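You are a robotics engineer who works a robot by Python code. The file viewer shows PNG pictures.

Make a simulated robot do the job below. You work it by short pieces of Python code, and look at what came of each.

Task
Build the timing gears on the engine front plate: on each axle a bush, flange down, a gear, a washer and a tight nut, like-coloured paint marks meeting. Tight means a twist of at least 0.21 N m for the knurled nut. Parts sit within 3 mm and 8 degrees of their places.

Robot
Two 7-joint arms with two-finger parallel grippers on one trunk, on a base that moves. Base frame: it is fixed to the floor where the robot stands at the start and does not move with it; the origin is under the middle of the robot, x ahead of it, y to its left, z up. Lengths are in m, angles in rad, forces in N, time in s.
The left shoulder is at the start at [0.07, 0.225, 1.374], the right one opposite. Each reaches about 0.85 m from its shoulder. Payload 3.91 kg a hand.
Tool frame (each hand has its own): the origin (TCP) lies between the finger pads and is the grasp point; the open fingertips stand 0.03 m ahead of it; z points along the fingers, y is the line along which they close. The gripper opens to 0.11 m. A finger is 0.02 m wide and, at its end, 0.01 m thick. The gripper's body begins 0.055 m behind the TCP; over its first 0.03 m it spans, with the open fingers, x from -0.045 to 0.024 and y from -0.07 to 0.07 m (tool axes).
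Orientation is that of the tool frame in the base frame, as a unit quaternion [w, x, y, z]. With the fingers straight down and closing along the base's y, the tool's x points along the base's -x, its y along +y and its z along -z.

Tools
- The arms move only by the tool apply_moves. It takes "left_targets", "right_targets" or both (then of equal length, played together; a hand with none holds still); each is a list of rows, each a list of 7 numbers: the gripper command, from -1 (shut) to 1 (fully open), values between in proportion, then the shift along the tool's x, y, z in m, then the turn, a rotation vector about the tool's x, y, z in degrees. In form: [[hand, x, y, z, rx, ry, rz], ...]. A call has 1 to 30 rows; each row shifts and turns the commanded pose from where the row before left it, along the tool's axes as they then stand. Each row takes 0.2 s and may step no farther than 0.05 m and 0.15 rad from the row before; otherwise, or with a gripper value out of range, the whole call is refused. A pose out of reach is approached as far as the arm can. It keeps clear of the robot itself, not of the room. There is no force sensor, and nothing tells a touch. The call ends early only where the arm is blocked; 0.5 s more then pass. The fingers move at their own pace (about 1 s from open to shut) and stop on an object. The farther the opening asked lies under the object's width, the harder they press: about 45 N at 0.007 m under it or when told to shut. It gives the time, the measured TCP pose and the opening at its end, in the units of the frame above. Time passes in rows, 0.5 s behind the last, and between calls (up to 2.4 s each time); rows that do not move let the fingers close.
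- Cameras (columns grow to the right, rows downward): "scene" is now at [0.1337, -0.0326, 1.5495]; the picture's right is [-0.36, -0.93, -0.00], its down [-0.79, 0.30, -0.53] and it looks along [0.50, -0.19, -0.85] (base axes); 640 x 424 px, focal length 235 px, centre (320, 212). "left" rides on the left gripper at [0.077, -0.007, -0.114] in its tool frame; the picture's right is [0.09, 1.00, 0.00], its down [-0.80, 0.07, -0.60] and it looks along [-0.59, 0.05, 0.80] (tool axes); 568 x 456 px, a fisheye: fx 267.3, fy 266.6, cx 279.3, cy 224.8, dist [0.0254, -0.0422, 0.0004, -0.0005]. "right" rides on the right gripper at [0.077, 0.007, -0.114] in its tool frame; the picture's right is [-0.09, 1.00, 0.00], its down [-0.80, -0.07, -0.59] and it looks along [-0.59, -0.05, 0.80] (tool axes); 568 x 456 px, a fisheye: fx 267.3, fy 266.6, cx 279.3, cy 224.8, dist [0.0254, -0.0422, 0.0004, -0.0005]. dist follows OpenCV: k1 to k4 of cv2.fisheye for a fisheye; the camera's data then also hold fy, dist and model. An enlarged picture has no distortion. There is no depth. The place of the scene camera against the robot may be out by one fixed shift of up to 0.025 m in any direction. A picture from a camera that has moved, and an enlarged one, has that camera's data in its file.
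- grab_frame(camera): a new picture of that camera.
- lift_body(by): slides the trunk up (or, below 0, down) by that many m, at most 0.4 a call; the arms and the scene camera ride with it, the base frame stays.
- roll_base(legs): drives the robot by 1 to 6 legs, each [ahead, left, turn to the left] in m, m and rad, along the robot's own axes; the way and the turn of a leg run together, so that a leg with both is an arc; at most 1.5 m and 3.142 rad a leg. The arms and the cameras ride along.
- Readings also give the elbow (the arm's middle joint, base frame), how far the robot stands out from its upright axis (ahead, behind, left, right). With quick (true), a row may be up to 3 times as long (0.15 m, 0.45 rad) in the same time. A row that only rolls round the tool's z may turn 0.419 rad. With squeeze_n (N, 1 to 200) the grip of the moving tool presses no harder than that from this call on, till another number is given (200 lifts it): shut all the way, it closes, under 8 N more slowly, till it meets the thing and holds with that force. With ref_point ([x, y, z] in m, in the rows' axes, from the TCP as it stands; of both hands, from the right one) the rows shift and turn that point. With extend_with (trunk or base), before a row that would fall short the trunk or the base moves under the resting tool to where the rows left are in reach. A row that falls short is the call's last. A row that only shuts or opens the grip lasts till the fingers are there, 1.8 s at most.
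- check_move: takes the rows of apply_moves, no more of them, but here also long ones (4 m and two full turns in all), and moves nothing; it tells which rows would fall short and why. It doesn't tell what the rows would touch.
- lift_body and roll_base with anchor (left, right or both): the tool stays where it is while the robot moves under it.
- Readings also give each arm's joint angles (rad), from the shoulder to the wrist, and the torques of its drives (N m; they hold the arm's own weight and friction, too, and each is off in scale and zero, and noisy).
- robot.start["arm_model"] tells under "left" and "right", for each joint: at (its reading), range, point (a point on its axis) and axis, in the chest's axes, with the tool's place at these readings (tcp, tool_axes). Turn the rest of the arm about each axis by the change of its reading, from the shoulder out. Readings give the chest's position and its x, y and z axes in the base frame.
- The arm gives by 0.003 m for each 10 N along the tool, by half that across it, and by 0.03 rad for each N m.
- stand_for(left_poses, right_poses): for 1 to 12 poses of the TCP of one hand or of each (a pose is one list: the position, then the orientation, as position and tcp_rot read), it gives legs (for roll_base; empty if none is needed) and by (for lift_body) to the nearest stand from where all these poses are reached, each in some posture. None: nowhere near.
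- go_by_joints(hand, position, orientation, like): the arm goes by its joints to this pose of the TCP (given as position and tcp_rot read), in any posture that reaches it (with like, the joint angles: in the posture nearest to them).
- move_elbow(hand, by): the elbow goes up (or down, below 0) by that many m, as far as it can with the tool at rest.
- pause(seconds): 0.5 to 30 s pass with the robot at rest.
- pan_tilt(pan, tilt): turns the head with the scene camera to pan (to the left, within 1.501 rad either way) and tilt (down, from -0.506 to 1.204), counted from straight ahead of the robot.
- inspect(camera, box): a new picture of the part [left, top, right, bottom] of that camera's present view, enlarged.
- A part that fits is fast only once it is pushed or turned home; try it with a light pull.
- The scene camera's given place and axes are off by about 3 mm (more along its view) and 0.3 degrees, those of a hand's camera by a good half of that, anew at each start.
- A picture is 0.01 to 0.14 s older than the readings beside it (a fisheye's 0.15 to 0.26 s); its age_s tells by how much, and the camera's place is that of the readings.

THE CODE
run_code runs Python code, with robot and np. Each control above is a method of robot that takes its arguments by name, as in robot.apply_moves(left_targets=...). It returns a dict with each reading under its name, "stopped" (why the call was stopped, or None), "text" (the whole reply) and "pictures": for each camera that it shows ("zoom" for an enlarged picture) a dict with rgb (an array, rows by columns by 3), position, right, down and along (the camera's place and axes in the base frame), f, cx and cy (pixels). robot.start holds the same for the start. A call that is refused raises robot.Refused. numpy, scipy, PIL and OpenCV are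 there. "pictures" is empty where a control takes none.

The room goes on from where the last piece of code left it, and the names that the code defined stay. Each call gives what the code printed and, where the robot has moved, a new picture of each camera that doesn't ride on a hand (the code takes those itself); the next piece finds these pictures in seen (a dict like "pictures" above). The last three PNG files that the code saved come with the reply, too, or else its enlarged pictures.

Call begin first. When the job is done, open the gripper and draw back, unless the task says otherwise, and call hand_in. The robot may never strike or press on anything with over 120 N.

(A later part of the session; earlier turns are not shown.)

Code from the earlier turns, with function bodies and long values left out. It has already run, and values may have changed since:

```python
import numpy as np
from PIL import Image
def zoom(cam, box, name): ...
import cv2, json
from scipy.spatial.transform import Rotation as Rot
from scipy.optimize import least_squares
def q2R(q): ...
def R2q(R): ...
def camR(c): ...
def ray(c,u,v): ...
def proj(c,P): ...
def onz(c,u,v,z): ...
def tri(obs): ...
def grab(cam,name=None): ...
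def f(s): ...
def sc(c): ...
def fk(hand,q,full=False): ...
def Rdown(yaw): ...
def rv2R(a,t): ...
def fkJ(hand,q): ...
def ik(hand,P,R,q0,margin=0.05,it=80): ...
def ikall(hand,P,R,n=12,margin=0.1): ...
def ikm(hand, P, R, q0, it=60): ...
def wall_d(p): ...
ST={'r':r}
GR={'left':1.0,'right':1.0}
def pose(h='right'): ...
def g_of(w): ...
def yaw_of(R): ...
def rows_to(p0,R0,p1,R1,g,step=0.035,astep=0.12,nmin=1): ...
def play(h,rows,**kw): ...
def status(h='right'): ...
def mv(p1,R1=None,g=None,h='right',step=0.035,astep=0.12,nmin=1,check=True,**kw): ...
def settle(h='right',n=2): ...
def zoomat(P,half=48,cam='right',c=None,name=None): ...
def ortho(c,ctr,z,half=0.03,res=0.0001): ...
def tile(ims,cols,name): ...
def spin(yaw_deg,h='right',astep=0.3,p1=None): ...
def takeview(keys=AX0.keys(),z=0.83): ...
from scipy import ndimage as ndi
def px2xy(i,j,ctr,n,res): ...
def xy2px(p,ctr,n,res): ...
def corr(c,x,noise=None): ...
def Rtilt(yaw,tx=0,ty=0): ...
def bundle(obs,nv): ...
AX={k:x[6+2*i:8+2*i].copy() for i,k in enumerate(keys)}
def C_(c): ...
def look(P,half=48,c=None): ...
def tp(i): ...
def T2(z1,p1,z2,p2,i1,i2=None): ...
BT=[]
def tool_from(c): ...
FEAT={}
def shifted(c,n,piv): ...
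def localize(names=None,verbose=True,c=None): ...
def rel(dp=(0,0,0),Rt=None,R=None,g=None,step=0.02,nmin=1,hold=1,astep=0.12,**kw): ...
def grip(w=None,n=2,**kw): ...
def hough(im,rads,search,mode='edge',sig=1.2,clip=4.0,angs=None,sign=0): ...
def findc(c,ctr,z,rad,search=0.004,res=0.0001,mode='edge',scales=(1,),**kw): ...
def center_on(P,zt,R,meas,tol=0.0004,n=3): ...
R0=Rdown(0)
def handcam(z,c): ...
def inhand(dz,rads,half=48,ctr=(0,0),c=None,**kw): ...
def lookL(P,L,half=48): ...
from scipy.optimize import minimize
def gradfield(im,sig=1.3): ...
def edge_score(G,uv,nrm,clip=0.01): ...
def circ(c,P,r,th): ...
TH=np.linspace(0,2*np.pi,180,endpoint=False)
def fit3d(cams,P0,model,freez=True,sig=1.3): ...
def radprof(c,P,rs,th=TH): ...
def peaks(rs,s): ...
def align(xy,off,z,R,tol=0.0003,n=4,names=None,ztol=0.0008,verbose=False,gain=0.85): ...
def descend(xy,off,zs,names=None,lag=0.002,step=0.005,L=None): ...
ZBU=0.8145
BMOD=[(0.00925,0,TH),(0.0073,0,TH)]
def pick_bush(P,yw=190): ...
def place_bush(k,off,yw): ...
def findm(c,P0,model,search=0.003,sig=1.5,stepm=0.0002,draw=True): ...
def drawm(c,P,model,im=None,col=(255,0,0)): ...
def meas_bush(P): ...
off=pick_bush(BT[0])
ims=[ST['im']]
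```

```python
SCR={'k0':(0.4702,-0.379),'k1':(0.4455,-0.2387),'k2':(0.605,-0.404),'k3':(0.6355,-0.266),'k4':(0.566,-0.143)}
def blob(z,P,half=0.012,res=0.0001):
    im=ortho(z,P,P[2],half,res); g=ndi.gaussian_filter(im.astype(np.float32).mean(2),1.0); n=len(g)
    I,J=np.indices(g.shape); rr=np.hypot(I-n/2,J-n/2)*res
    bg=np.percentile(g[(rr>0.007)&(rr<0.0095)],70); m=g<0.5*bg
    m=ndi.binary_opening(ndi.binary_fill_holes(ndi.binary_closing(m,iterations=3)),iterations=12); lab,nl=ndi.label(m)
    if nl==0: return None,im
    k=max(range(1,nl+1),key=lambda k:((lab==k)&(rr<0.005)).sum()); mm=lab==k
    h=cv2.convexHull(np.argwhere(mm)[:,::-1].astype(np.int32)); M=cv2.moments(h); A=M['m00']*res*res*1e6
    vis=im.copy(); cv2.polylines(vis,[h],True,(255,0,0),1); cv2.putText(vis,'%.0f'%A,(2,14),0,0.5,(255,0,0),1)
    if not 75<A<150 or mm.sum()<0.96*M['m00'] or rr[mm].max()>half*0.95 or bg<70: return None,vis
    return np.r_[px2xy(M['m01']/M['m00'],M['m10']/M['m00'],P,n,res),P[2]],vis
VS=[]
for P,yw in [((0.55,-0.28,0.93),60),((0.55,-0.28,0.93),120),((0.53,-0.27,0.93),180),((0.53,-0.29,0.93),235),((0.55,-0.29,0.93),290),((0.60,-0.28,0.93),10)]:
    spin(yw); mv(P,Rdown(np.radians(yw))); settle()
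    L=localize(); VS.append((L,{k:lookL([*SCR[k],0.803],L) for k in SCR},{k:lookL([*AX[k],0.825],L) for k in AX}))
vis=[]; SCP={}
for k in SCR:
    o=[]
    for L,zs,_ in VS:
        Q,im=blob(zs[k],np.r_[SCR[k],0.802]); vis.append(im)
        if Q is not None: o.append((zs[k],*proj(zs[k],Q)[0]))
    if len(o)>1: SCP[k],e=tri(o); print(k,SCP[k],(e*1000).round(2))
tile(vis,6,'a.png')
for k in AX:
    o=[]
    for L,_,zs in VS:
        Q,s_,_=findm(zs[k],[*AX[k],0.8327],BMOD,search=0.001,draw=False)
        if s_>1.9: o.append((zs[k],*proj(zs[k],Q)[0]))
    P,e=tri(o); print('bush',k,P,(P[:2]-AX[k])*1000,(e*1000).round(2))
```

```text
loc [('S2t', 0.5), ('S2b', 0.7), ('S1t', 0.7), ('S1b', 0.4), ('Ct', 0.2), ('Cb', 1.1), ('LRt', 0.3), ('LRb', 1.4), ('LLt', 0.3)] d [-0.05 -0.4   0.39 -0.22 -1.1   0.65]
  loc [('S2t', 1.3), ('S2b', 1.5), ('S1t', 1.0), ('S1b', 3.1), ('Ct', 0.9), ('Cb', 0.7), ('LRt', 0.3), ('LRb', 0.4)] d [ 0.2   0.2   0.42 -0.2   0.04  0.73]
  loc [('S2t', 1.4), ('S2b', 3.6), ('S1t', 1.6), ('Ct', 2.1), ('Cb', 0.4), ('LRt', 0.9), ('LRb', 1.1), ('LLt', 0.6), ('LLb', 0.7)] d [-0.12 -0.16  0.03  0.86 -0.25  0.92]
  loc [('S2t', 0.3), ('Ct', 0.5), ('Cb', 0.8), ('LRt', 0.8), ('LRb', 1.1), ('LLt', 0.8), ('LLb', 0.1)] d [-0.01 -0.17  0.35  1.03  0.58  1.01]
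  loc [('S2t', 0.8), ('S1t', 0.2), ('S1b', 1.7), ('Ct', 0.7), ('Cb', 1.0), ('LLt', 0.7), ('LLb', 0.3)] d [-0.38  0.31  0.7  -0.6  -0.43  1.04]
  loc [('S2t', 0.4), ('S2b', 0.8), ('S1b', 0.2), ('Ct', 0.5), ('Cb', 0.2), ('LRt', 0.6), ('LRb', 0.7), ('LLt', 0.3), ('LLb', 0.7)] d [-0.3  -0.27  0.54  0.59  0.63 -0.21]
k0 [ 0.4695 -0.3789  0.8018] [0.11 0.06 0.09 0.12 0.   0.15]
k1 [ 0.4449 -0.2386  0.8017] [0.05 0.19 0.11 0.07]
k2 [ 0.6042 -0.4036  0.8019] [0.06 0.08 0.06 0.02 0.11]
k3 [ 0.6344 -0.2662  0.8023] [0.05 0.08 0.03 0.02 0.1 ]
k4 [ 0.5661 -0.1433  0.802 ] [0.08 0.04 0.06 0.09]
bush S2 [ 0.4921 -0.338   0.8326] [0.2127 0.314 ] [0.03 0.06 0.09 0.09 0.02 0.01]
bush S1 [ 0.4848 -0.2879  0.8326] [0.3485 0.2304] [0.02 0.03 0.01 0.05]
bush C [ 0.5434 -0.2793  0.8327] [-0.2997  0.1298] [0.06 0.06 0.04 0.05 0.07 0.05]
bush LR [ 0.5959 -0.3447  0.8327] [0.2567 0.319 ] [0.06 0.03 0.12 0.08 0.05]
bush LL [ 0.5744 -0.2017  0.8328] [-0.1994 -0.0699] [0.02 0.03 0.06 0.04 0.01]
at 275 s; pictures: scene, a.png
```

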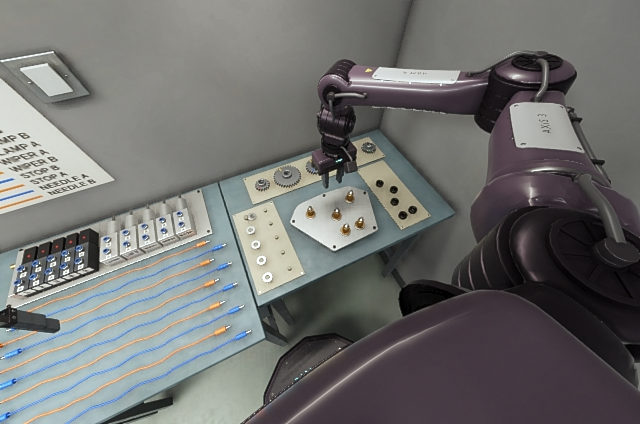

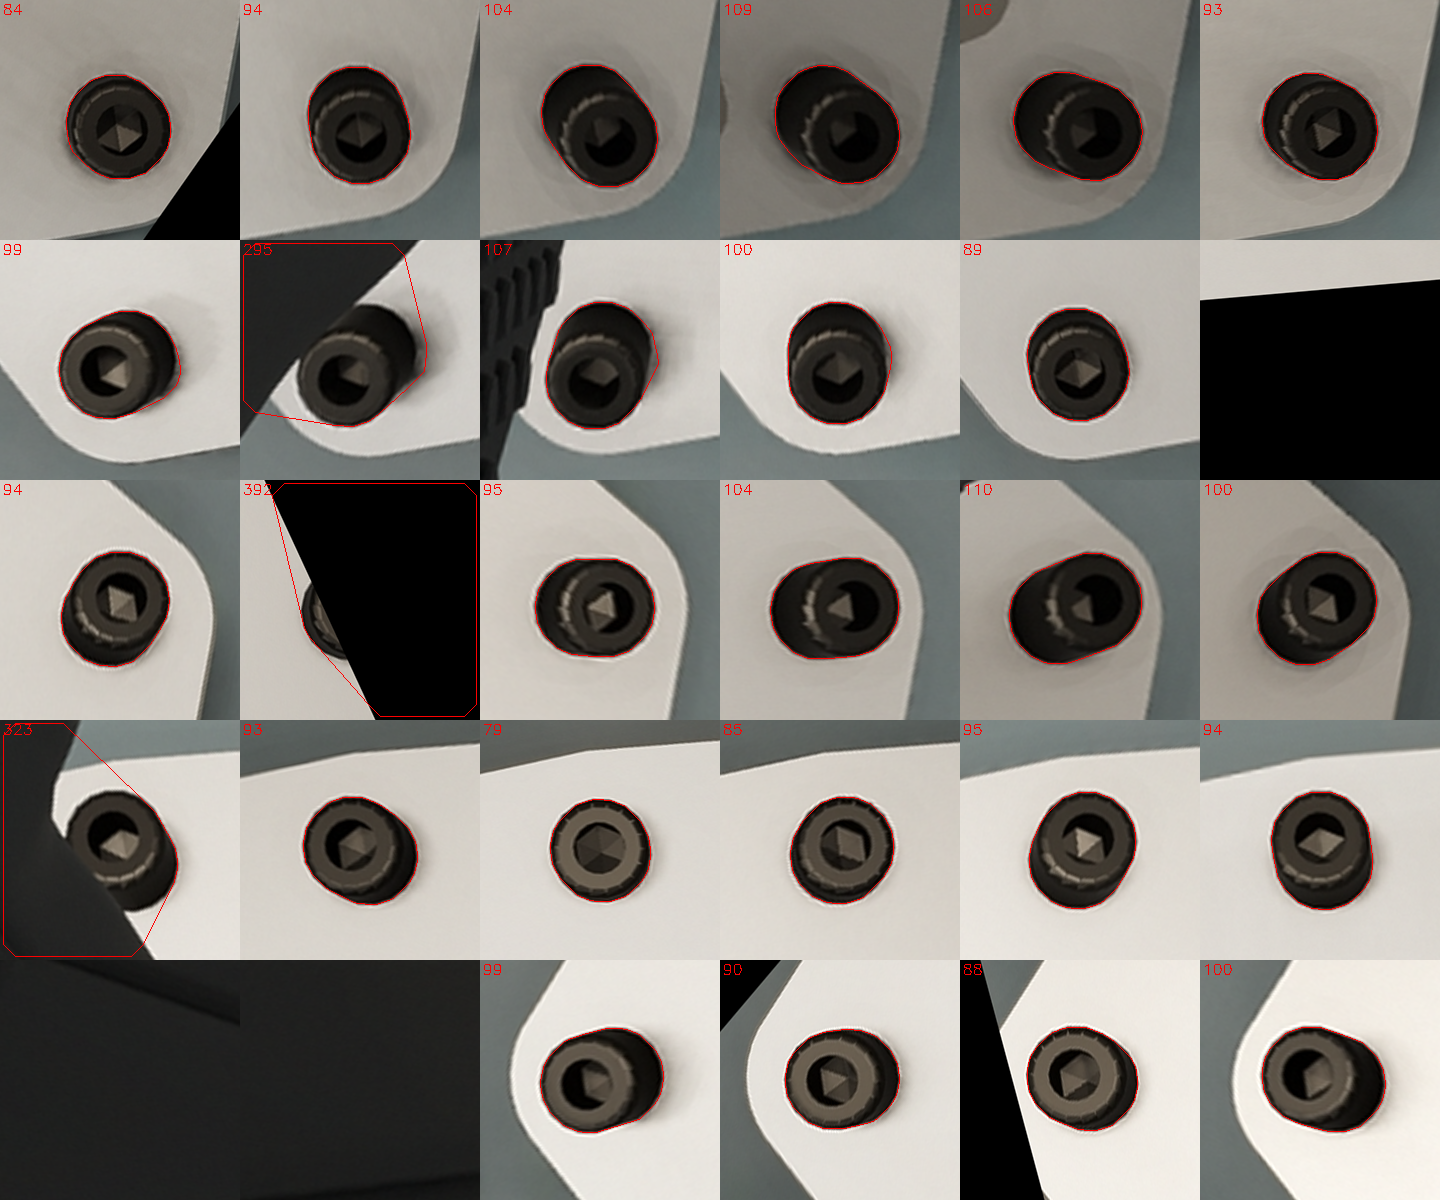

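```python
for k in AX: FEAT.pop(k+'b',None)
for k in SCP: FEAT[k]=dict(P=SCP[k],r=0.006,mode='blob',sd=0.00015)
def localize(names=None,verbose=True,c=None):
    if c is None: c=grab('right')
    p,R=tool_from(c); cc=C_(c); ob=[]; vis=[]
    for nme in (names or FEAT):
        F=FEAT[nme]; u,v=proj(cc,F['P'])[0]
        if not(15<u<553 and 10<v<250) or np.hypot(u-279,v-225)>262: continue
        z=look(F['P'],c=c)
        if F['mode']=='blob':
            Q,im=blob(z,F['P'])
            if Q is None or np.linalg.norm(Q-F['P'])>0.004: continue
        else:
            Q,s_,rr,im=findc(z,F['P'],F['P'][2],F['r'],search=0.0028,res=F['res'],mode=F['mode'],clip=F['clip'],sign=F.get('sign',0))
            if s_<F['thr']: continue
        ob.append((nme,z,proj(z,Q)[0],F)); vis.append(im)
    def f(n):
        o=[(onz(shifted(z,n,p),*uv,F['P'][2])-F['P'])[:2]/F['sd'] for _,z,uv,F in ob]
        return np.r_[np.arcsinh(np.ravel(o)/1.5)*1.5,n[:3]/0.0008,n[3:]/0.0006]
    s=least_squares(f,np.zeros(6),x_scale=1e-3); n=s.x
    if verbose: print('  loc',[(o[0],round(float(e),1)) for o,e in zip(ob,np.linalg.norm(s.fun[:2*len(ob)].reshape(-1,2),axis=1))],'d',(n*1000).round(2))
    return dict(p=p+n[3:],R=Rot.from_rotvec(n[:3]).as_matrix()@R,n=n,piv=p,c=c,k=len(ob),vis=vis)
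def base_to(x,y,h):
    bx,by,bh=ST['r']['robot x, y, heading']; d=Rot.from_euler('z',-bh).apply([x-bx,y-by,0])
    r=robot.roll_base(legs=[[float(d[0]),float(d[1]),0.0],[0.0,0.0,float(h-bh)]]); ST['r']=r
    print('base',r['robot x, y, heading'],r['stopped']); return r['stopped'] is None
def chest_to(z):
    r=robot.lift_body(by=float(z-ST['r']['chest position'][2])); ST['r']=r
SA=(0.031,-0.10,0.355); SB=(0.08,-0.18,0.55)
spin(100); mv([0.60,-0.28,0.99]); 
base_to(*SB); chest_to(1.21); status(); status('left')
L=localize(); grab('right','a.png')
```

```text
base [0.0804, -0.1766, 0.554] None
right p [ 0.6718 -0.2454  0.9359] yaw 111.3 tilt [ 0.0038 -0.005 ] w 0.0339 q [ 1.87  1.11 -1.99  1.7  -1.4   0.1   0.74] el [ 0.513 -0.483  1.246] tq [13.26, -4.31, 7.44, -0.54, 0.11, -0.11, 0.11] chest [ 0.082 -0.176  1.211]
left p [0.2933 0.327  0.9856] yaw 30.7 tilt [-0.0016  0.0058] w 0.1099 q [ 2.11  1.08 -2.11  1.9  -1.45  0.21  2.32] el [0.004 0.342 1.282] tq [16.46, -4.91, 8.08, -2.77, 0.09, 0.06, -0.05] chest [ 0.082 -0.176  1.211]
  loc [('S1t', 0.4), ('Ct', 0.1), ('LRt', 0.9), ('LLt', 0.4), ('k0', 1.2), ('k1', 0.8), ('k2', 0.4), ('k3', 0.1)] d [-0.23 -0.17 -0.04  1.29  0.38 -0.74]
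at 281 s; pictures: scene, a.png
```

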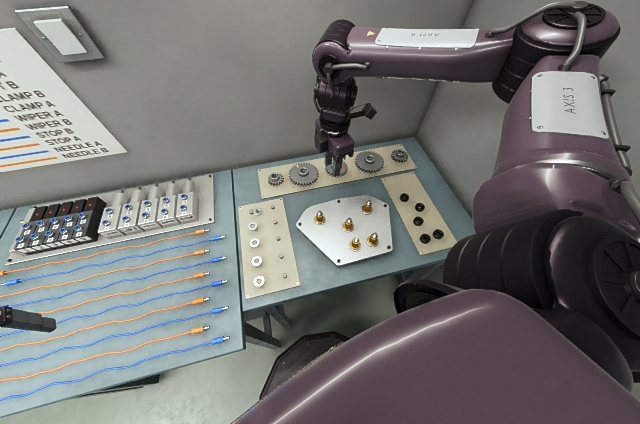

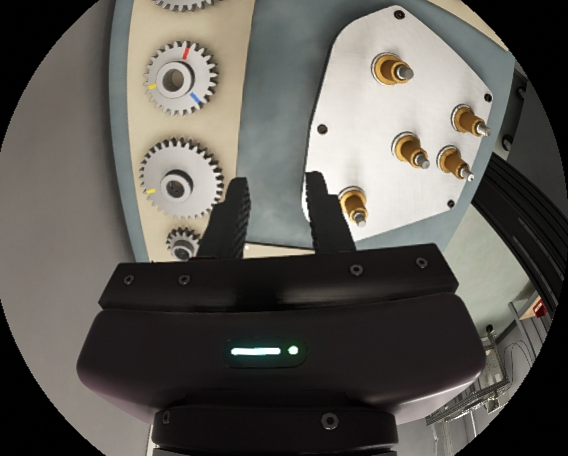

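```python
GP={'G1':(0.7444,-0.0736),'G2':(0.7604,-0.1671),'G3':(0.7758,-0.279),'G4':(0.7948,-0.3981),'G5':(0.8101,-0.5095)}
GV={k:[] for k in GP}
ex=np.array([np.cos(np.radians(8.33)),np.sin(np.radians(8.33))]); ey=np.array([-ex[1],ex[0]])
def gview(k,P,yw):
    spin(yw)
    if not mv(P,Rdown(np.radians(yw))): return
    settle(); status(); c=grab('right')
    hf=80 if k in('G2','G4') else 60
    z=look([*GP[k],0.80],hf,c=c); GV[k].append(z)
for k in ['G3','G4','G5']:
    gview(k,[*(np.array(GP[k])-0.035*ex+0.045*ey),0.90],90)
for k in ['G2','G1']:
    gview(k,[*(np.array(GP[k])-0.035*ex+0.03*ey),0.90],80)
tile([GV[k][0]['rgb'] for k in GP if GV[k]],3,'a.png')
```

```text
right p [ 0.7354 -0.2413  0.8998] yaw 90.0 tilt [0.0057 0.    ] w 0.0339 q [ 1.83  0.95 -2.12  1.39 -1.25  0.2   0.98] el [ 0.533 -0.438  1.246] tq [16.17, -2.69, 7.11, -0.79, 0.0, -0.11, 0.16] chest [ 0.083 -0.176  1.209]
right p [ 0.7542 -0.3561  0.8999] yaw 90.1 tilt [-0.0014 -0.0014] w 0.0339 q [ 1.88  1.15 -2.18  1.31 -1.28  0.2   0.7 ] el [ 0.508 -0.496  1.241] tq [13.6, -5.32, 6.95, -1.13, 0.02, -0.03, 0.12] chest [ 0.082 -0.177  1.211]
right p [ 0.7677 -0.4708  0.9006] yaw 90.1 tilt [-0.0014  0.0014] w 0.0339 q [ 1.91  1.26 -2.26  1.1  -1.29  0.26  0.39] el [ 0.488 -0.519  1.235] tq [11.82, -6.5, 6.38, -1.54, 0.03, -0.02, 0.13] chest [ 0.082 -0.178  1.211]
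right p [ 0.7208 -0.1425  0.8998] yaw 80.0 tilt [ 0.0026 -0.0031] w 0.0339 q [ 1.74  0.71 -2.01  1.29 -1.28  0.2   1.3 ] el [ 0.553 -0.368  1.238] tq [18.13, -1.92, 6.91, -0.93, 0.01, -0.04, 0.13] chest [ 0.083 -0.176  1.211]
right p [ 0.7072 -0.0488  0.9005] yaw 80.2 tilt [0.0033 0.0054] w 0.0339 q [ 1.68  0.46 -1.96  1.09 -1.3   0.24  1.37] el [ 0.555 -0.29   1.232] tq [20.26, -1.29, 6.31, -1.4, 0.03, -0.03, 0.12] chest [ 0.082 -0.174  1.209]
at 295 s; pictures: scene, a.png
```

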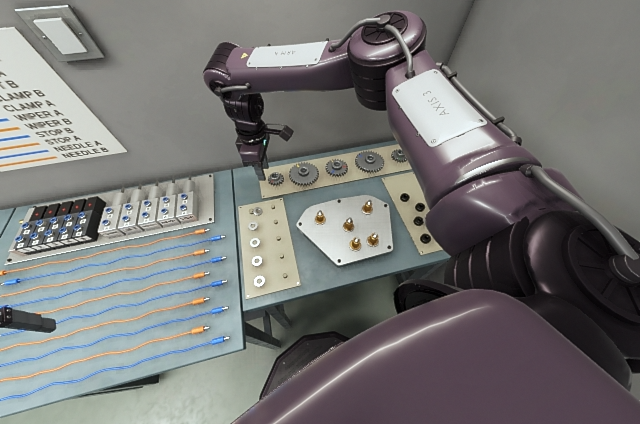

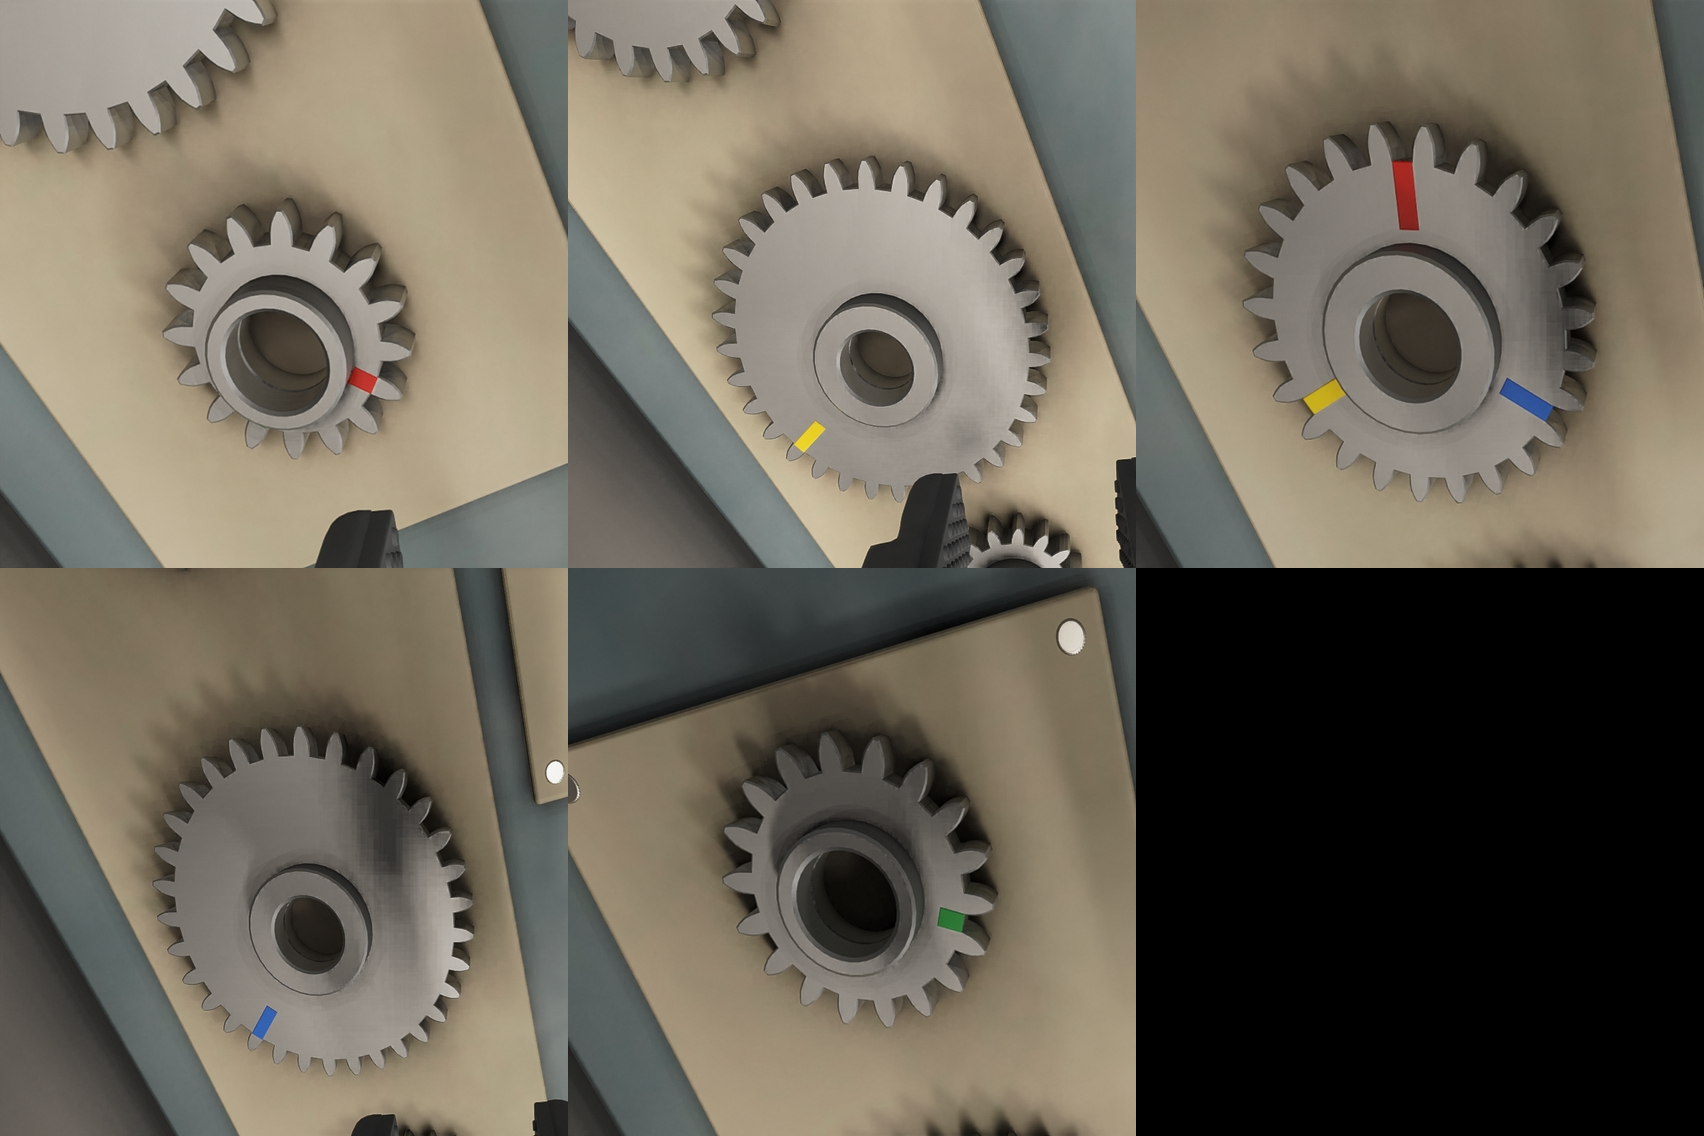

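```python
gview('G1',[*(np.array(GP['G1'])-0.005*ex+0.06*ey),0.90],80)
for k in ['G1','G2','G3','G4','G5']:
    gview(k,[*(np.array(GP[k])-0.005*ex),0.89],20)
for k in ['G4','G3','G2']:
    gview(k,[*(np.array(GP[k])+0.005*ex+0.075*ey),0.90],80)
tile([z['rgb'] for k in GP for z in GV[k][1:]],3,'a.png')
```

```text
right p [ 0.7315 -0.0135  0.899 ] yaw 80.0 tilt [-0.0013  0.0015] w 0.0339 q [ 1.64  0.24 -2.01  0.74 -1.32  0.35  1.25] el [ 0.534 -0.227  1.222] tq [21.55, -0.84, 4.36, -2.36, 0.0, -0.02, 0.09] chest [ 0.082 -0.174  1.209]
right p [ 0.7406 -0.0763  0.891 ] yaw 20.3 tilt [ 0.0004 -0.002 ] w 0.0339 q [ 1.63  0.46 -1.94  0.95 -1.31  0.24  2.27] el [ 0.552 -0.292  1.22 ] tq [20.35, -0.98, 5.75, -1.45, 0.04, 0.01, 0.13] chest [ 0.082 -0.176  1.212]
right p [ 0.7536 -0.1665  0.8907] yaw 19.8 tilt [-0.0014  0.0079] w 0.0339 q [ 1.68  0.72 -1.99  1.14 -1.28  0.22  2.21] el [ 0.551 -0.368  1.23 ] tq [18.6, -1.2, 6.46, -1.05, 0.04, 0.02, 0.14] chest [ 0.082 -0.176  1.21 ]
right p [ 0.7704 -0.2814  0.8887] yaw 19.7 tilt [-0.0036 -0.0027] w 0.0339 q [ 1.71  0.96 -2.02  1.18 -1.29  0.2   2.  ] el [ 0.537 -0.437  1.226] tq [16.51, -2.27, 6.59, -1.2, 0.03, 0.01, 0.14] chest [ 0.081 -0.177  1.211]
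right p [ 0.7883 -0.3986  0.8893] yaw 19.8 tilt [0.002  0.0003] w 0.0339 q [ 1.77  1.1  -2.14  1.05 -1.26  0.27  1.74] el [ 0.52  -0.479  1.231] tq [14.43, -3.91, 5.92, -1.5, 0.01, -0.03, 0.12] chest [ 0.083 -0.177  1.209]
right p [ 0.8041 -0.5103  0.889 ] yaw 19.7 tilt [-0.0003  0.002 ] w 0.0339 q [ 1.7   1.11 -2.2   0.71 -1.26  0.42  1.42] el [ 0.519 -0.48   1.218] tq [12.84, -3.39, 3.95, -2.93, 0.13, 0.07, 0.1] chest [ 0.083 -0.177  1.209]
right p [ 0.7882 -0.3215  0.9015] yaw 80.2 tilt [0.0015 0.0013] w 0.0339 q [ 1.74  0.99 -2.07  1.09 -1.29  0.24  0.83] el [ 0.534 -0.448  1.234] tq [16.18, -2.43, 6.13, -1.29, 0.02, -0.06, 0.11] chest [ 0.082 -0.177  1.214]
right p [ 0.7702 -0.2051  0.9002] yaw 80.2 tilt [-0.0015 -0.0013] w 0.0339 q [ 1.68  0.78 -1.97  1.1  -1.32  0.21  1.05] el [ 0.55  -0.385  1.229] tq [18.44, -1.8, 6.24, -1.26, 0.0, -0.02, 0.11] chest [ 0.082 -0.176  1.214]
right p [ 0.7549 -0.0919  0.8994] yaw 80.0 tilt [-0.0028  0.0002] w 0.0339 q [ 1.67  0.47 -2.01  0.93 -1.3   0.3   1.2 ] el [ 0.552 -0.295  1.232] tq [20.03, -0.69, 5.52, -1.57, 0.12, -0.08, 0.11] chest [ 0.083 -0.176  1.212]
at 320 s; pictures: scene, a.png
```

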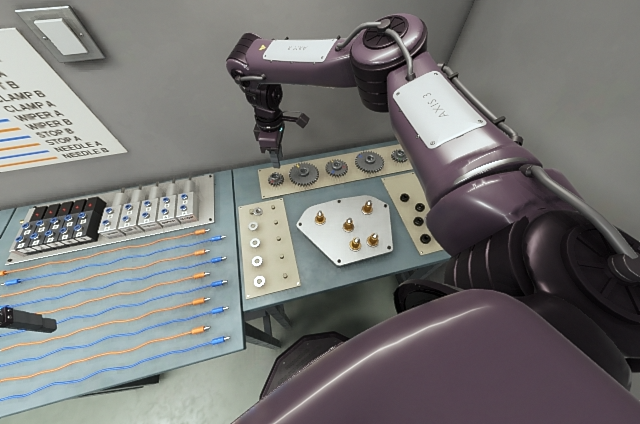

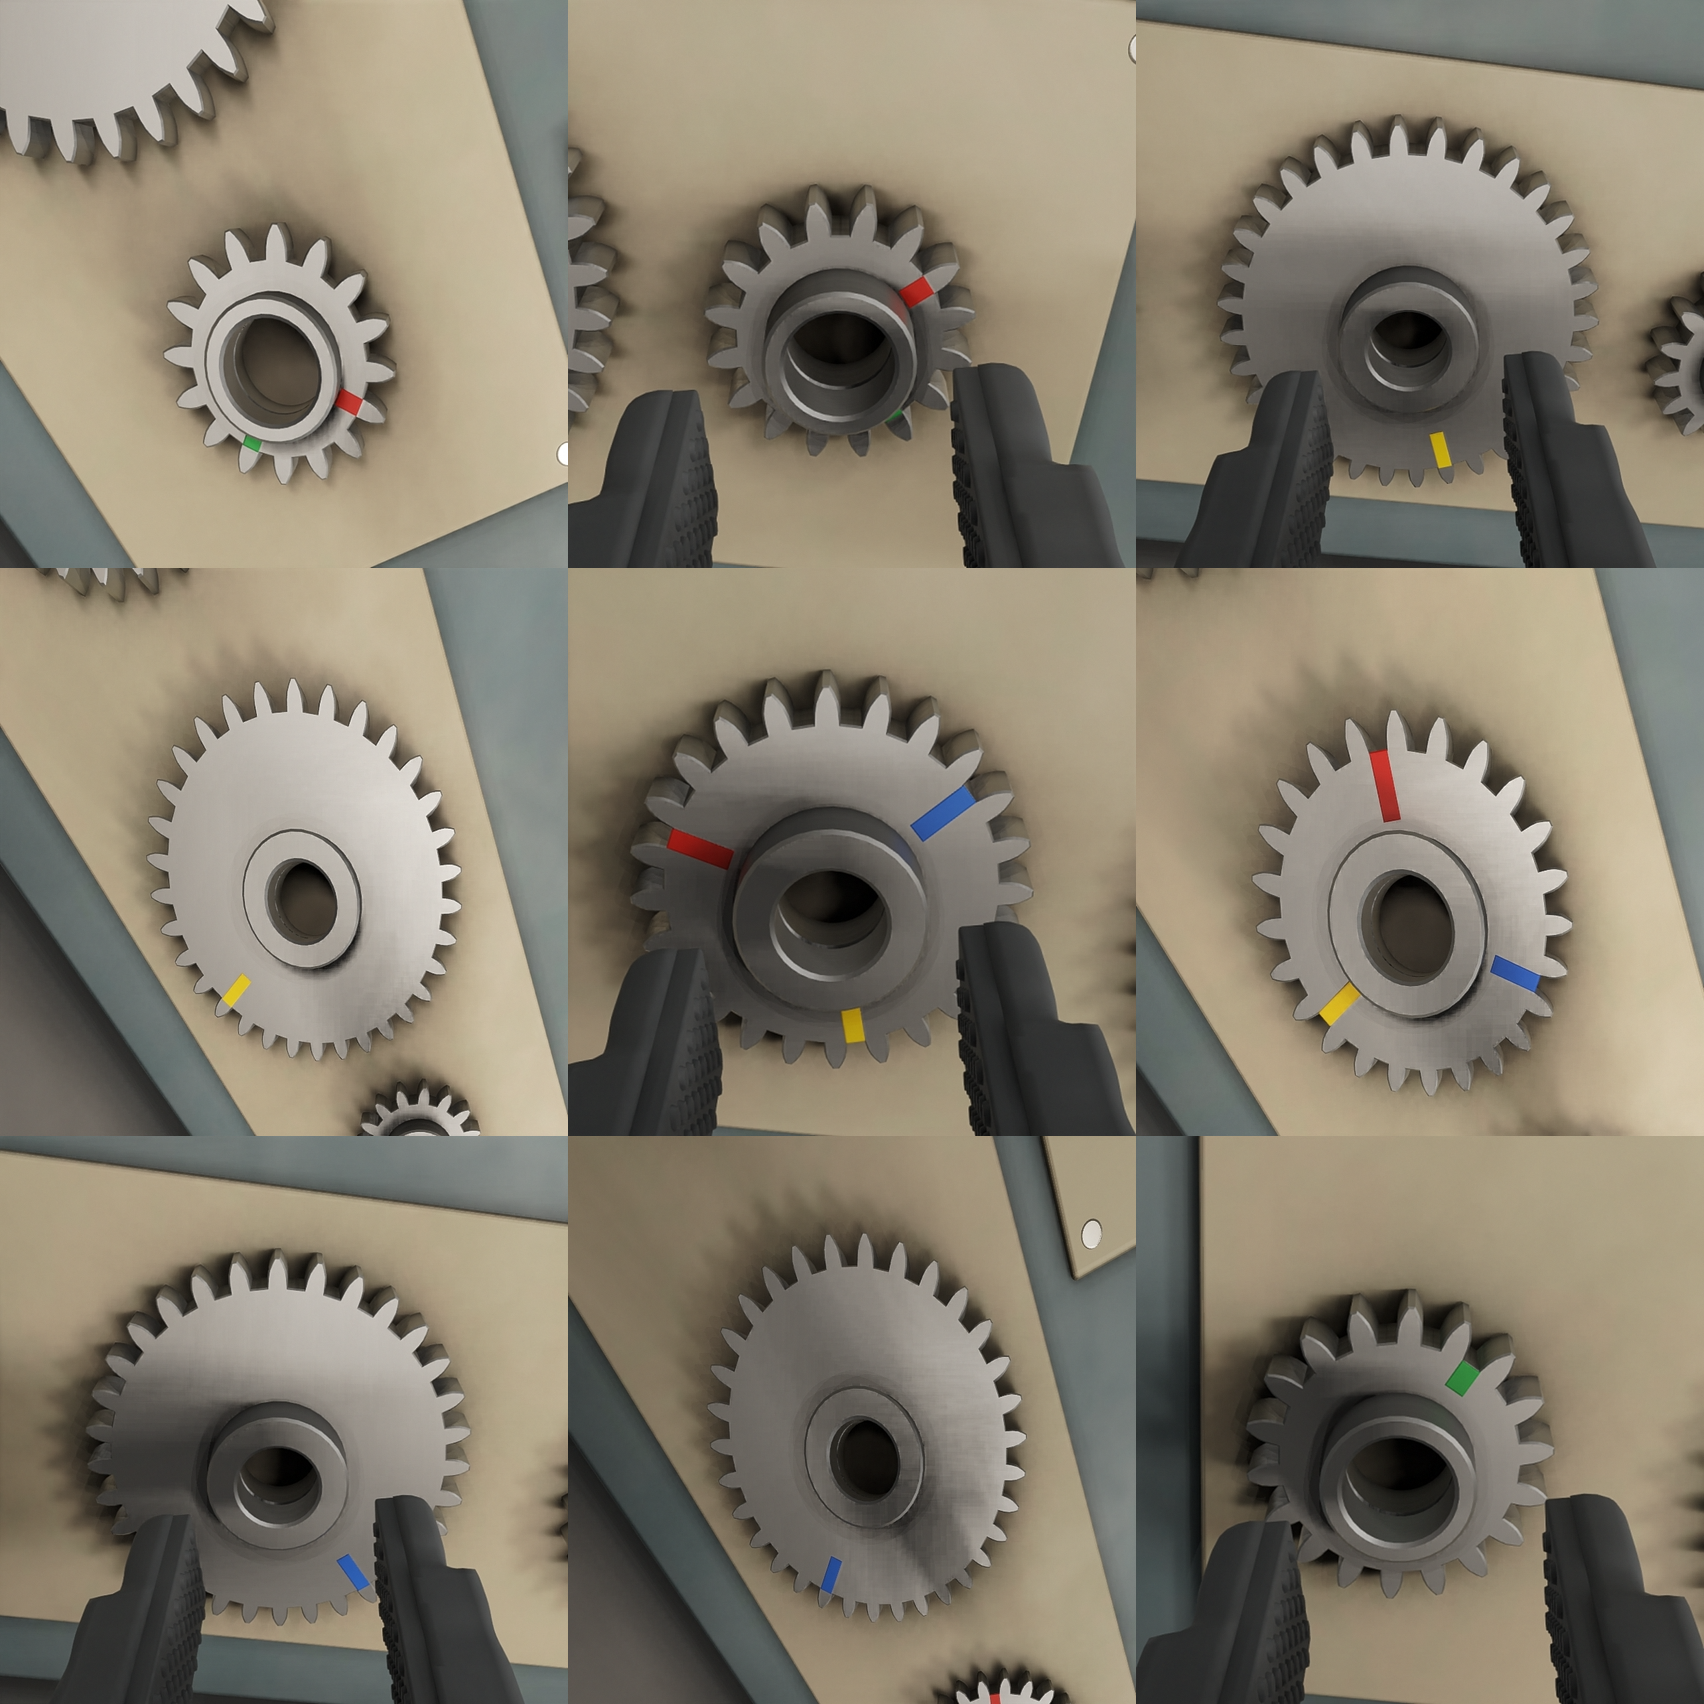

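```python
def cmask(rgb,col):
    h=cv2.cvtColor(rgb,cv2.COLOR_RGB2HSV).astype(int); H,S,V=h[...,0],h[...,1],h[...,2]
    m={'r':((H<8)|(H>170))&(S>130)&(V>50),'y':(H>20)&(H<34)&(S>150)&(V>70),'g':(H>50)&(H<85)&(S>90)&(V>35),'b':(H>98)&(H<122)&(S>120)&(V>50)}[col]
    return ndi.binary_opening(m,iterations=1)
def markpx(z,col,ctr,zz=0.796,rmax=0.05):
    m=cmask(z['rgb'],col); lab,n=ndi.label(m); best=None
    for k in range(1,n+1):
        ij=np.argwhere(lab==k); v,u=ij.mean(0)
        if np.linalg.norm(onz(z,u,v,zz)[:2]-np.array(ctr[:2]))<rmax and (best is None or len(ij)>best[2]): best=(u,v,len(ij))
    return best
for k,cols in dict(G1='r',G2='y',G3='rb',G4='b',G5='g').items():
    for col in cols:
        o=[(z,*markpx(z,col,GP[k])[:2]) for z in GV[k]]; print(k,col,tri(o))
tile([ortho(GV[k][i],GP[k],0.796,0.056,0.0002) for k,i in [('G1',1),('G2',2),('G3',2),('G4',2),('G5',0)]],3,'a.png')
tile([ortho(z,GP[k],0.81,0.022,0.0001) for k in ['G1','G2','G3'] for z in GV[k]],3,'b.png')
```

```text
G1 r (array([ 0.7385, -0.0605,  0.7952]), array([0.0008, 0.0006, 0.0007]))
G2 y (array([ 0.7946, -0.1498,  0.8049]), array([0.0004, 0.001 , 0.0007]))
G3 r (array([ 0.7797, -0.307 ,  0.7944]), array([0.0006, 0.0006, 0.0006]))
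G3 b (array([ 0.7615, -0.2644,  0.7943]), array([0.0006, 0.0006, 0.0006]))
G4 b (array([ 0.8237, -0.3707,  0.7985]), array([0.0007, 0.0009, 0.0005]))
G5 g (array([ 0.798 , -0.5038,  0.789 ]), array([0.0004, 0.0004]))
at 320 s; pictures: a.png, b.png
```

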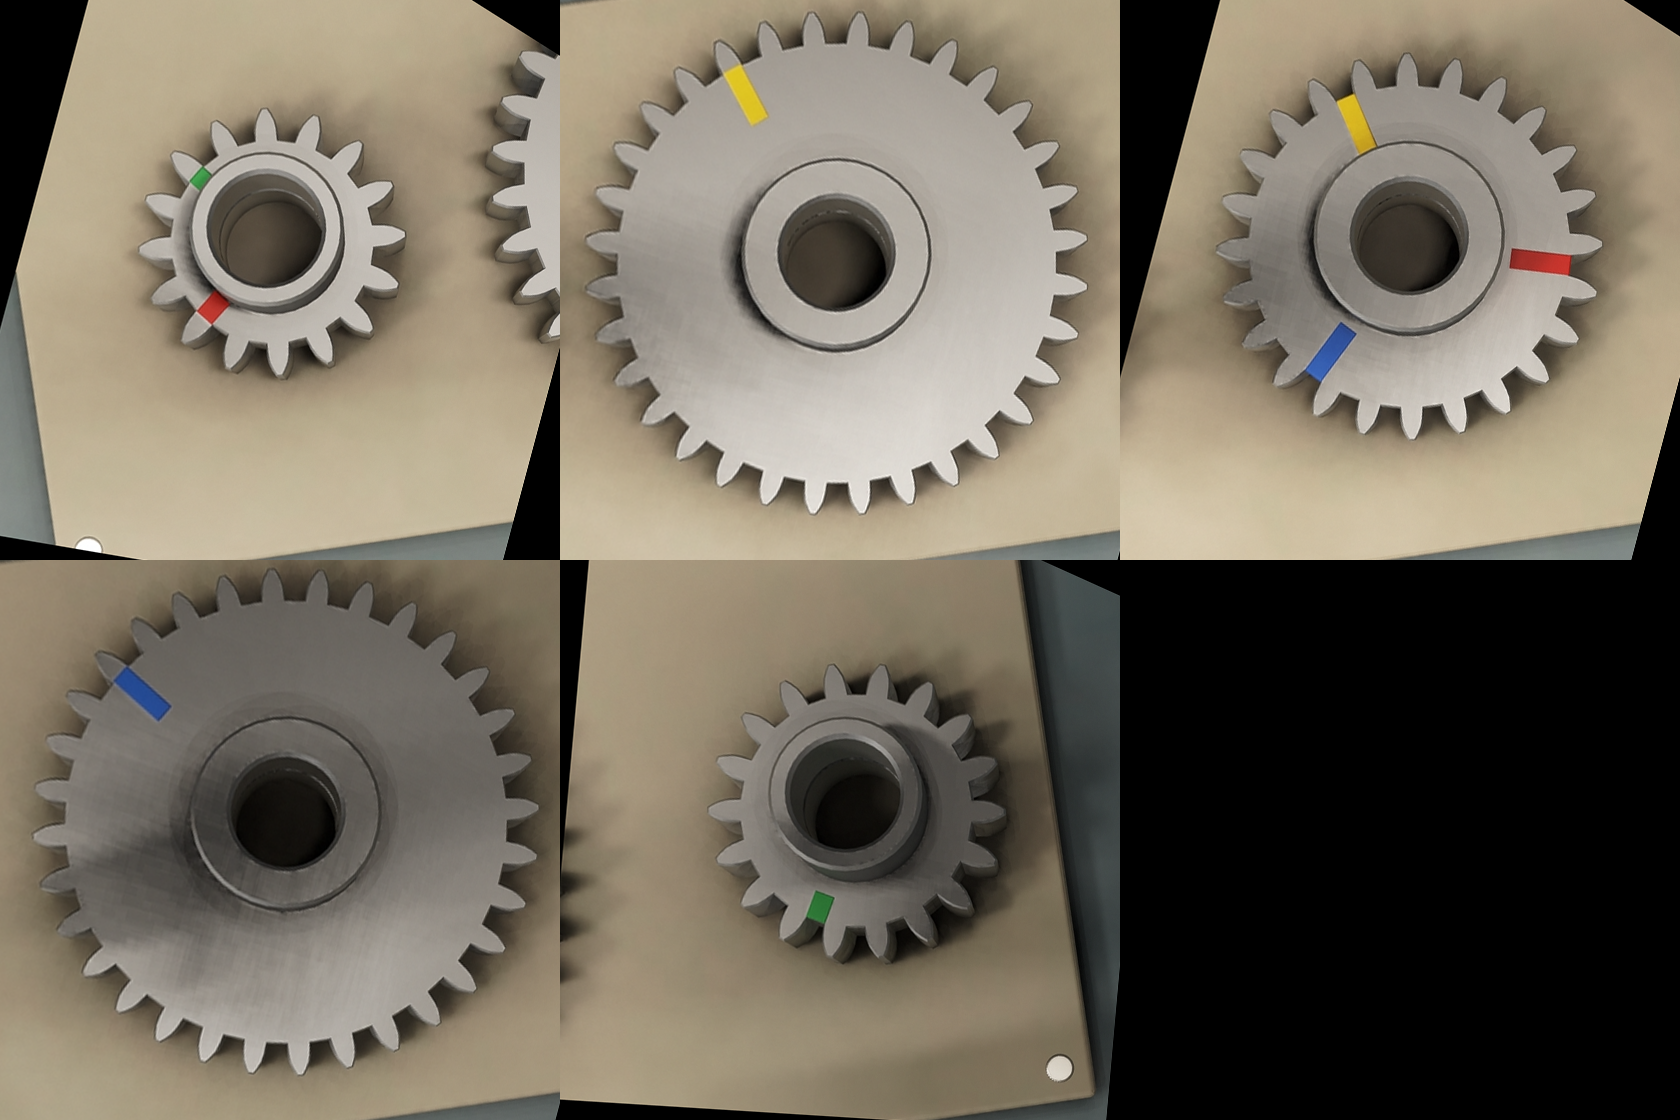

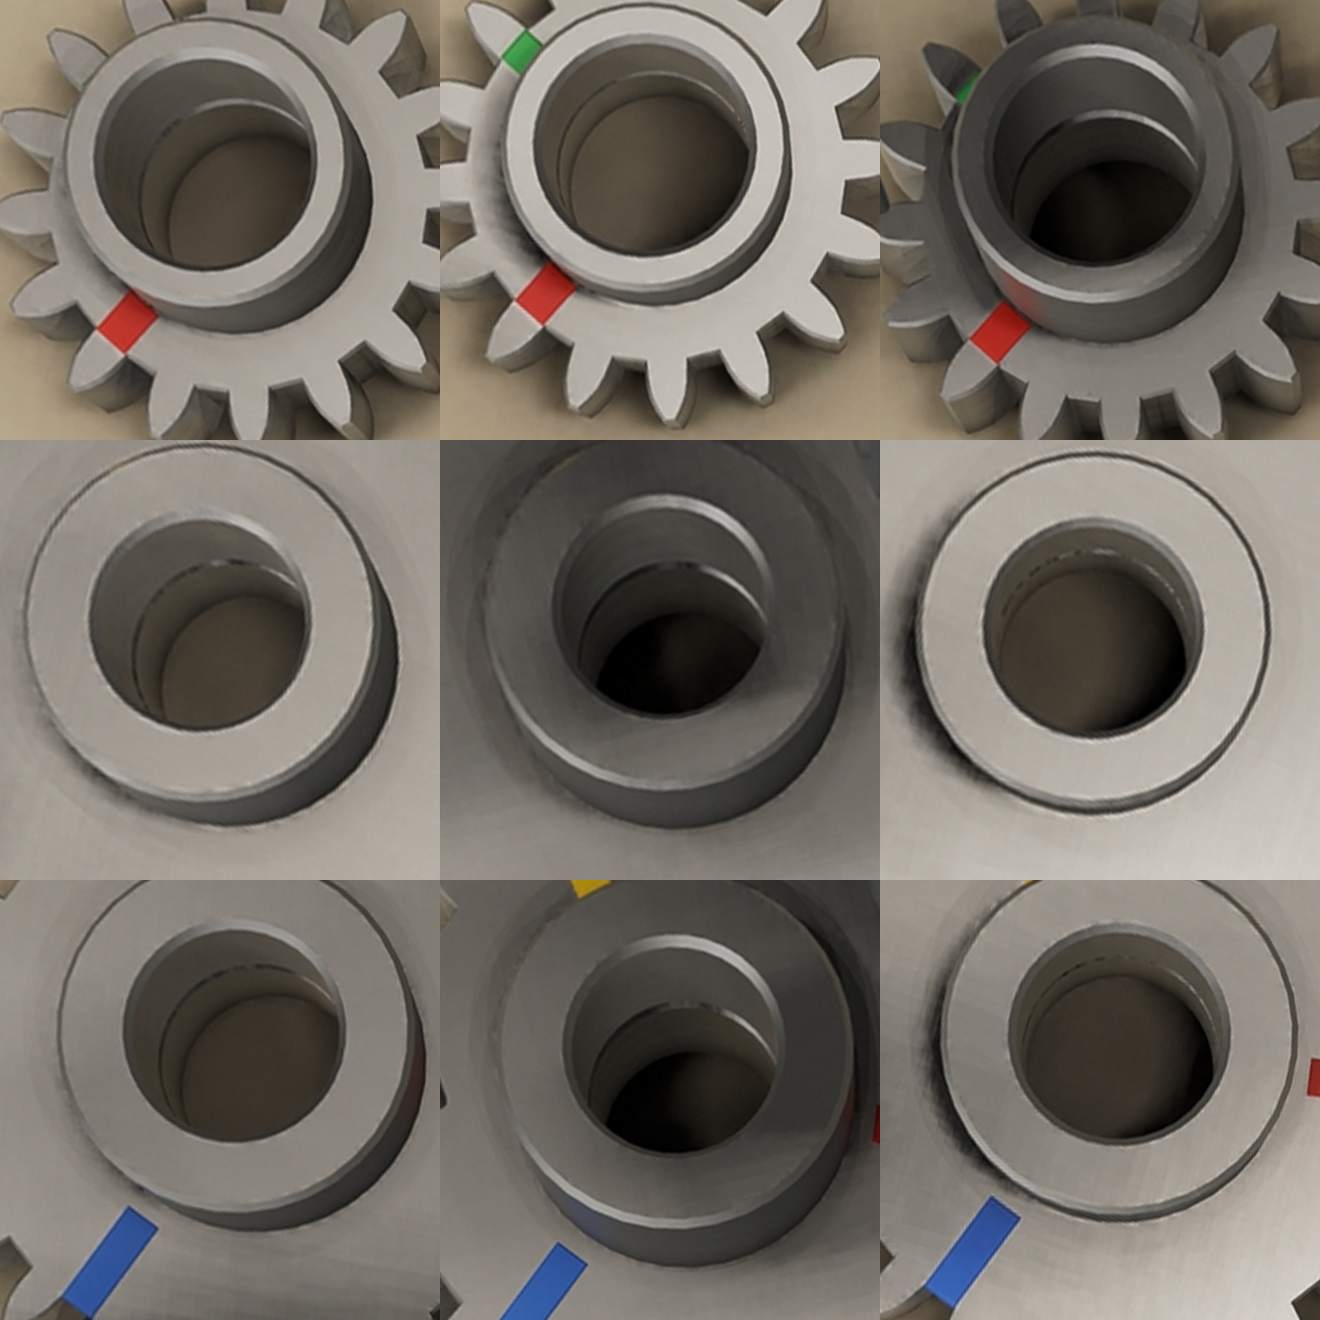

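```python
NT=dict(G1=16,G2=32,G3=24,G4=32,G5=18)
def outline(N,thin=0.001,rr=None,rt=None,m=0.003):
    rp=N*m/2; rb=rp*np.cos(np.radians(20)); rr=rp-1.25*m if rr is None else rr; rt=rp+m if rt is None else rt
    inv=lambda a:np.tan(a)-a
    def half(r): return (np.pi*m/2-thin)/2/rp+inv(np.radians(20))-inv(np.arccos(np.minimum(1,rb/r)))
    rs=np.linspace(rr+0.0008,rt-0.0006,6); P=[];T=[]
    for k in range(N):
        a0=2*np.pi*k/N
        for sg in (1,-1):
            a=a0+sg*half(rs); a2=a0+sg*half(rs+1e-5)
            p=np.c_[rs*np.cos(a),rs*np.sin(a)]; q=np.c_[(rs+1e-5)*np.cos(a2),(rs+1e-5)*np.sin(a2)]
            P.append(p); T.append((q-p)/np.linalg.norm(q-p,axis=1)[:,None])
        a=a0+np.pi/N+np.array([-0.001,0,0.001])/rr
        P.append(np.c_[rr*np.cos(a),rr*np.sin(a)]); T.append(np.c_[-np.sin(a),np.cos(a)])
    return np.vstack(P),np.vstack(T)
def gproj(c,P,ang,OL,tilt=(0,0)):
    R=Rot.from_rotvec([tilt[0],tilt[1],0]).as_matrix()@Rot.from_euler('z',ang).as_matrix()
    X=np.c_[OL[0],np.zeros(len(OL[0]))]@R.T+P; T=np.c_[OL[1],np.zeros(len(X))]@R.T
    uv=proj(c,X); t=proj(c,X+1e-4*T)-uv; t/=np.linalg.norm(t,axis=1)[:,None]
    return uv,np.c_[t[:,1],-t[:,0]]
def nm(f,n,st,x0=None):
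    x0=np.zeros(n) if x0 is None else np.array(x0,float)
    return minimize(f,x0,method='Nelder-Mead',options=dict(xatol=0.004,fatol=1e-4,maxfev=1500,initial_simplex=x0+np.r_[np.zeros((1,n)),np.eye(n)*st]))
def gearfit(c,P0,ang0,OL,freez=False,arange=2.5,srch=0.0012):
    P0=np.array(P0,float); G=gradfield(c['rgb'],1.6); G1=gradfield(c['rgb'],1.0); rad=np.linalg.norm(OL[0],axis=1).mean()
    dv=np.array(c['position'])-P0; dv/=dv[2]
    def pa(x): return P0+1e-3*np.r_[x[:2],0]+(3e-3*x[3]*dv if len(x)>3 else 0), ang0+x[2]*1e-3/rad
    f=lambda x,G=G:-edge_score(G,*gproj(c,*pa(x),OL))
    t=np.arange(-srch*1000,srch*1000+.01,0.4); aa=np.radians(arange)*rad*1000
    cand=sorted([(f([x,y,a]),x,y,a) for x in t for y in t for a in np.arange(-aa,aa+.01,0.4)])[:2]
    s=min((nm(f,3,0.2,k[1:]) for k in cand),key=lambda s:s.fun)
    s=nm(lambda x:f(x,G1),4 if freez else 3,0.1,np.r_[s.x,0] if freez else s.x)
    P,ang=pa(s.x); im=c['rgb'].copy()
    for u,v in gproj(c,P,ang,OL)[0]:
        if 0<=u<567 and 0<=v<567: im[int(round(v)),int(round(u))]=(255,0,0)
    return P,ang,-s.fun,im
ZF=0.795
ini=dict(G1=((272,243),1,139),G2=((836-560,263),2,28),G3=((1409-1120,246),2,263-7.5),G4=((286,821-560),2,48),G5=((857-560,814-560),0,159-10))
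GS={}; ims=[]; OLS={}
for k,((j,i),vi,a) in ini.items():
    z=GV[k][vi]; P0=onz(z,*proj(z,np.r_[px2xy(i,j,GP[k],560,0.0002),0.796])[0],ZF)
    P,ang,s_,im=gearfit(z,P0,np.radians(a),outline(NT[k]))
    G=gradfield(z['rgb'],1.0); N=NT[k]
    def f(x): return -edge_score(G,*gproj(z,P+1e-3*np.r_[x[:2],0],ang+x[2]/(N*1.5),outline(N,0.001+x[3]*1e-3,N*0.0015-0.00375+x[4]*1e-3)))
    s=nm(f,5,0.15); print(k,P,np.degrees(ang).round(2),round(s_,2),s.x.round(2),round(-s.fun,2))
    GS[k]=(P,ang); ims.append(im)
tile(ims,3,'a.png')
c=grab('right','b.png')
z=GV['G3'][0]; print('table back edge',onz(z,1138-1136,440,0.782),onz(z,1210-1136,566,0.782))
z=GV['G2'][0]; print('table back edge',onz(z,570-568,322,0.782),onz(z,752-568,564,0.782))
```

```text
G1 [ 0.7521 -0.0719  0.795 ] 138.31 3.58 [-0.    0.   -0.    0.03  0.11] 3.6
G2 [ 0.7638 -0.1663  0.795 ] 28.42 3.07 [ 0.06 -0.06 -0.04  0.52 -0.16] 3.45
G3 [ 0.7825 -0.2808  0.795 ] 255.83 3.34 [ 0.02 -0.03 -0.    0.17  0.05] 3.4
G4 [ 0.7984 -0.3992  0.795 ] 48.36 3.22 [ 0.01 -0.03 -0.    0.27  0.18] 3.34
G5 [ 0.8161 -0.5125  0.795 ] 149.75 3.22 [ 0.    0.01  0.02 -0.06  0.07] 3.24
table back edge [ 0.8642 -0.2596  0.782 ] [ 0.8587 -0.2246  0.782 ]
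table back edge [ 0.8612 -0.1965  0.782 ] [ 0.8506 -0.099   0.782 ]
at 320 s; pictures: a.png, b.png
```

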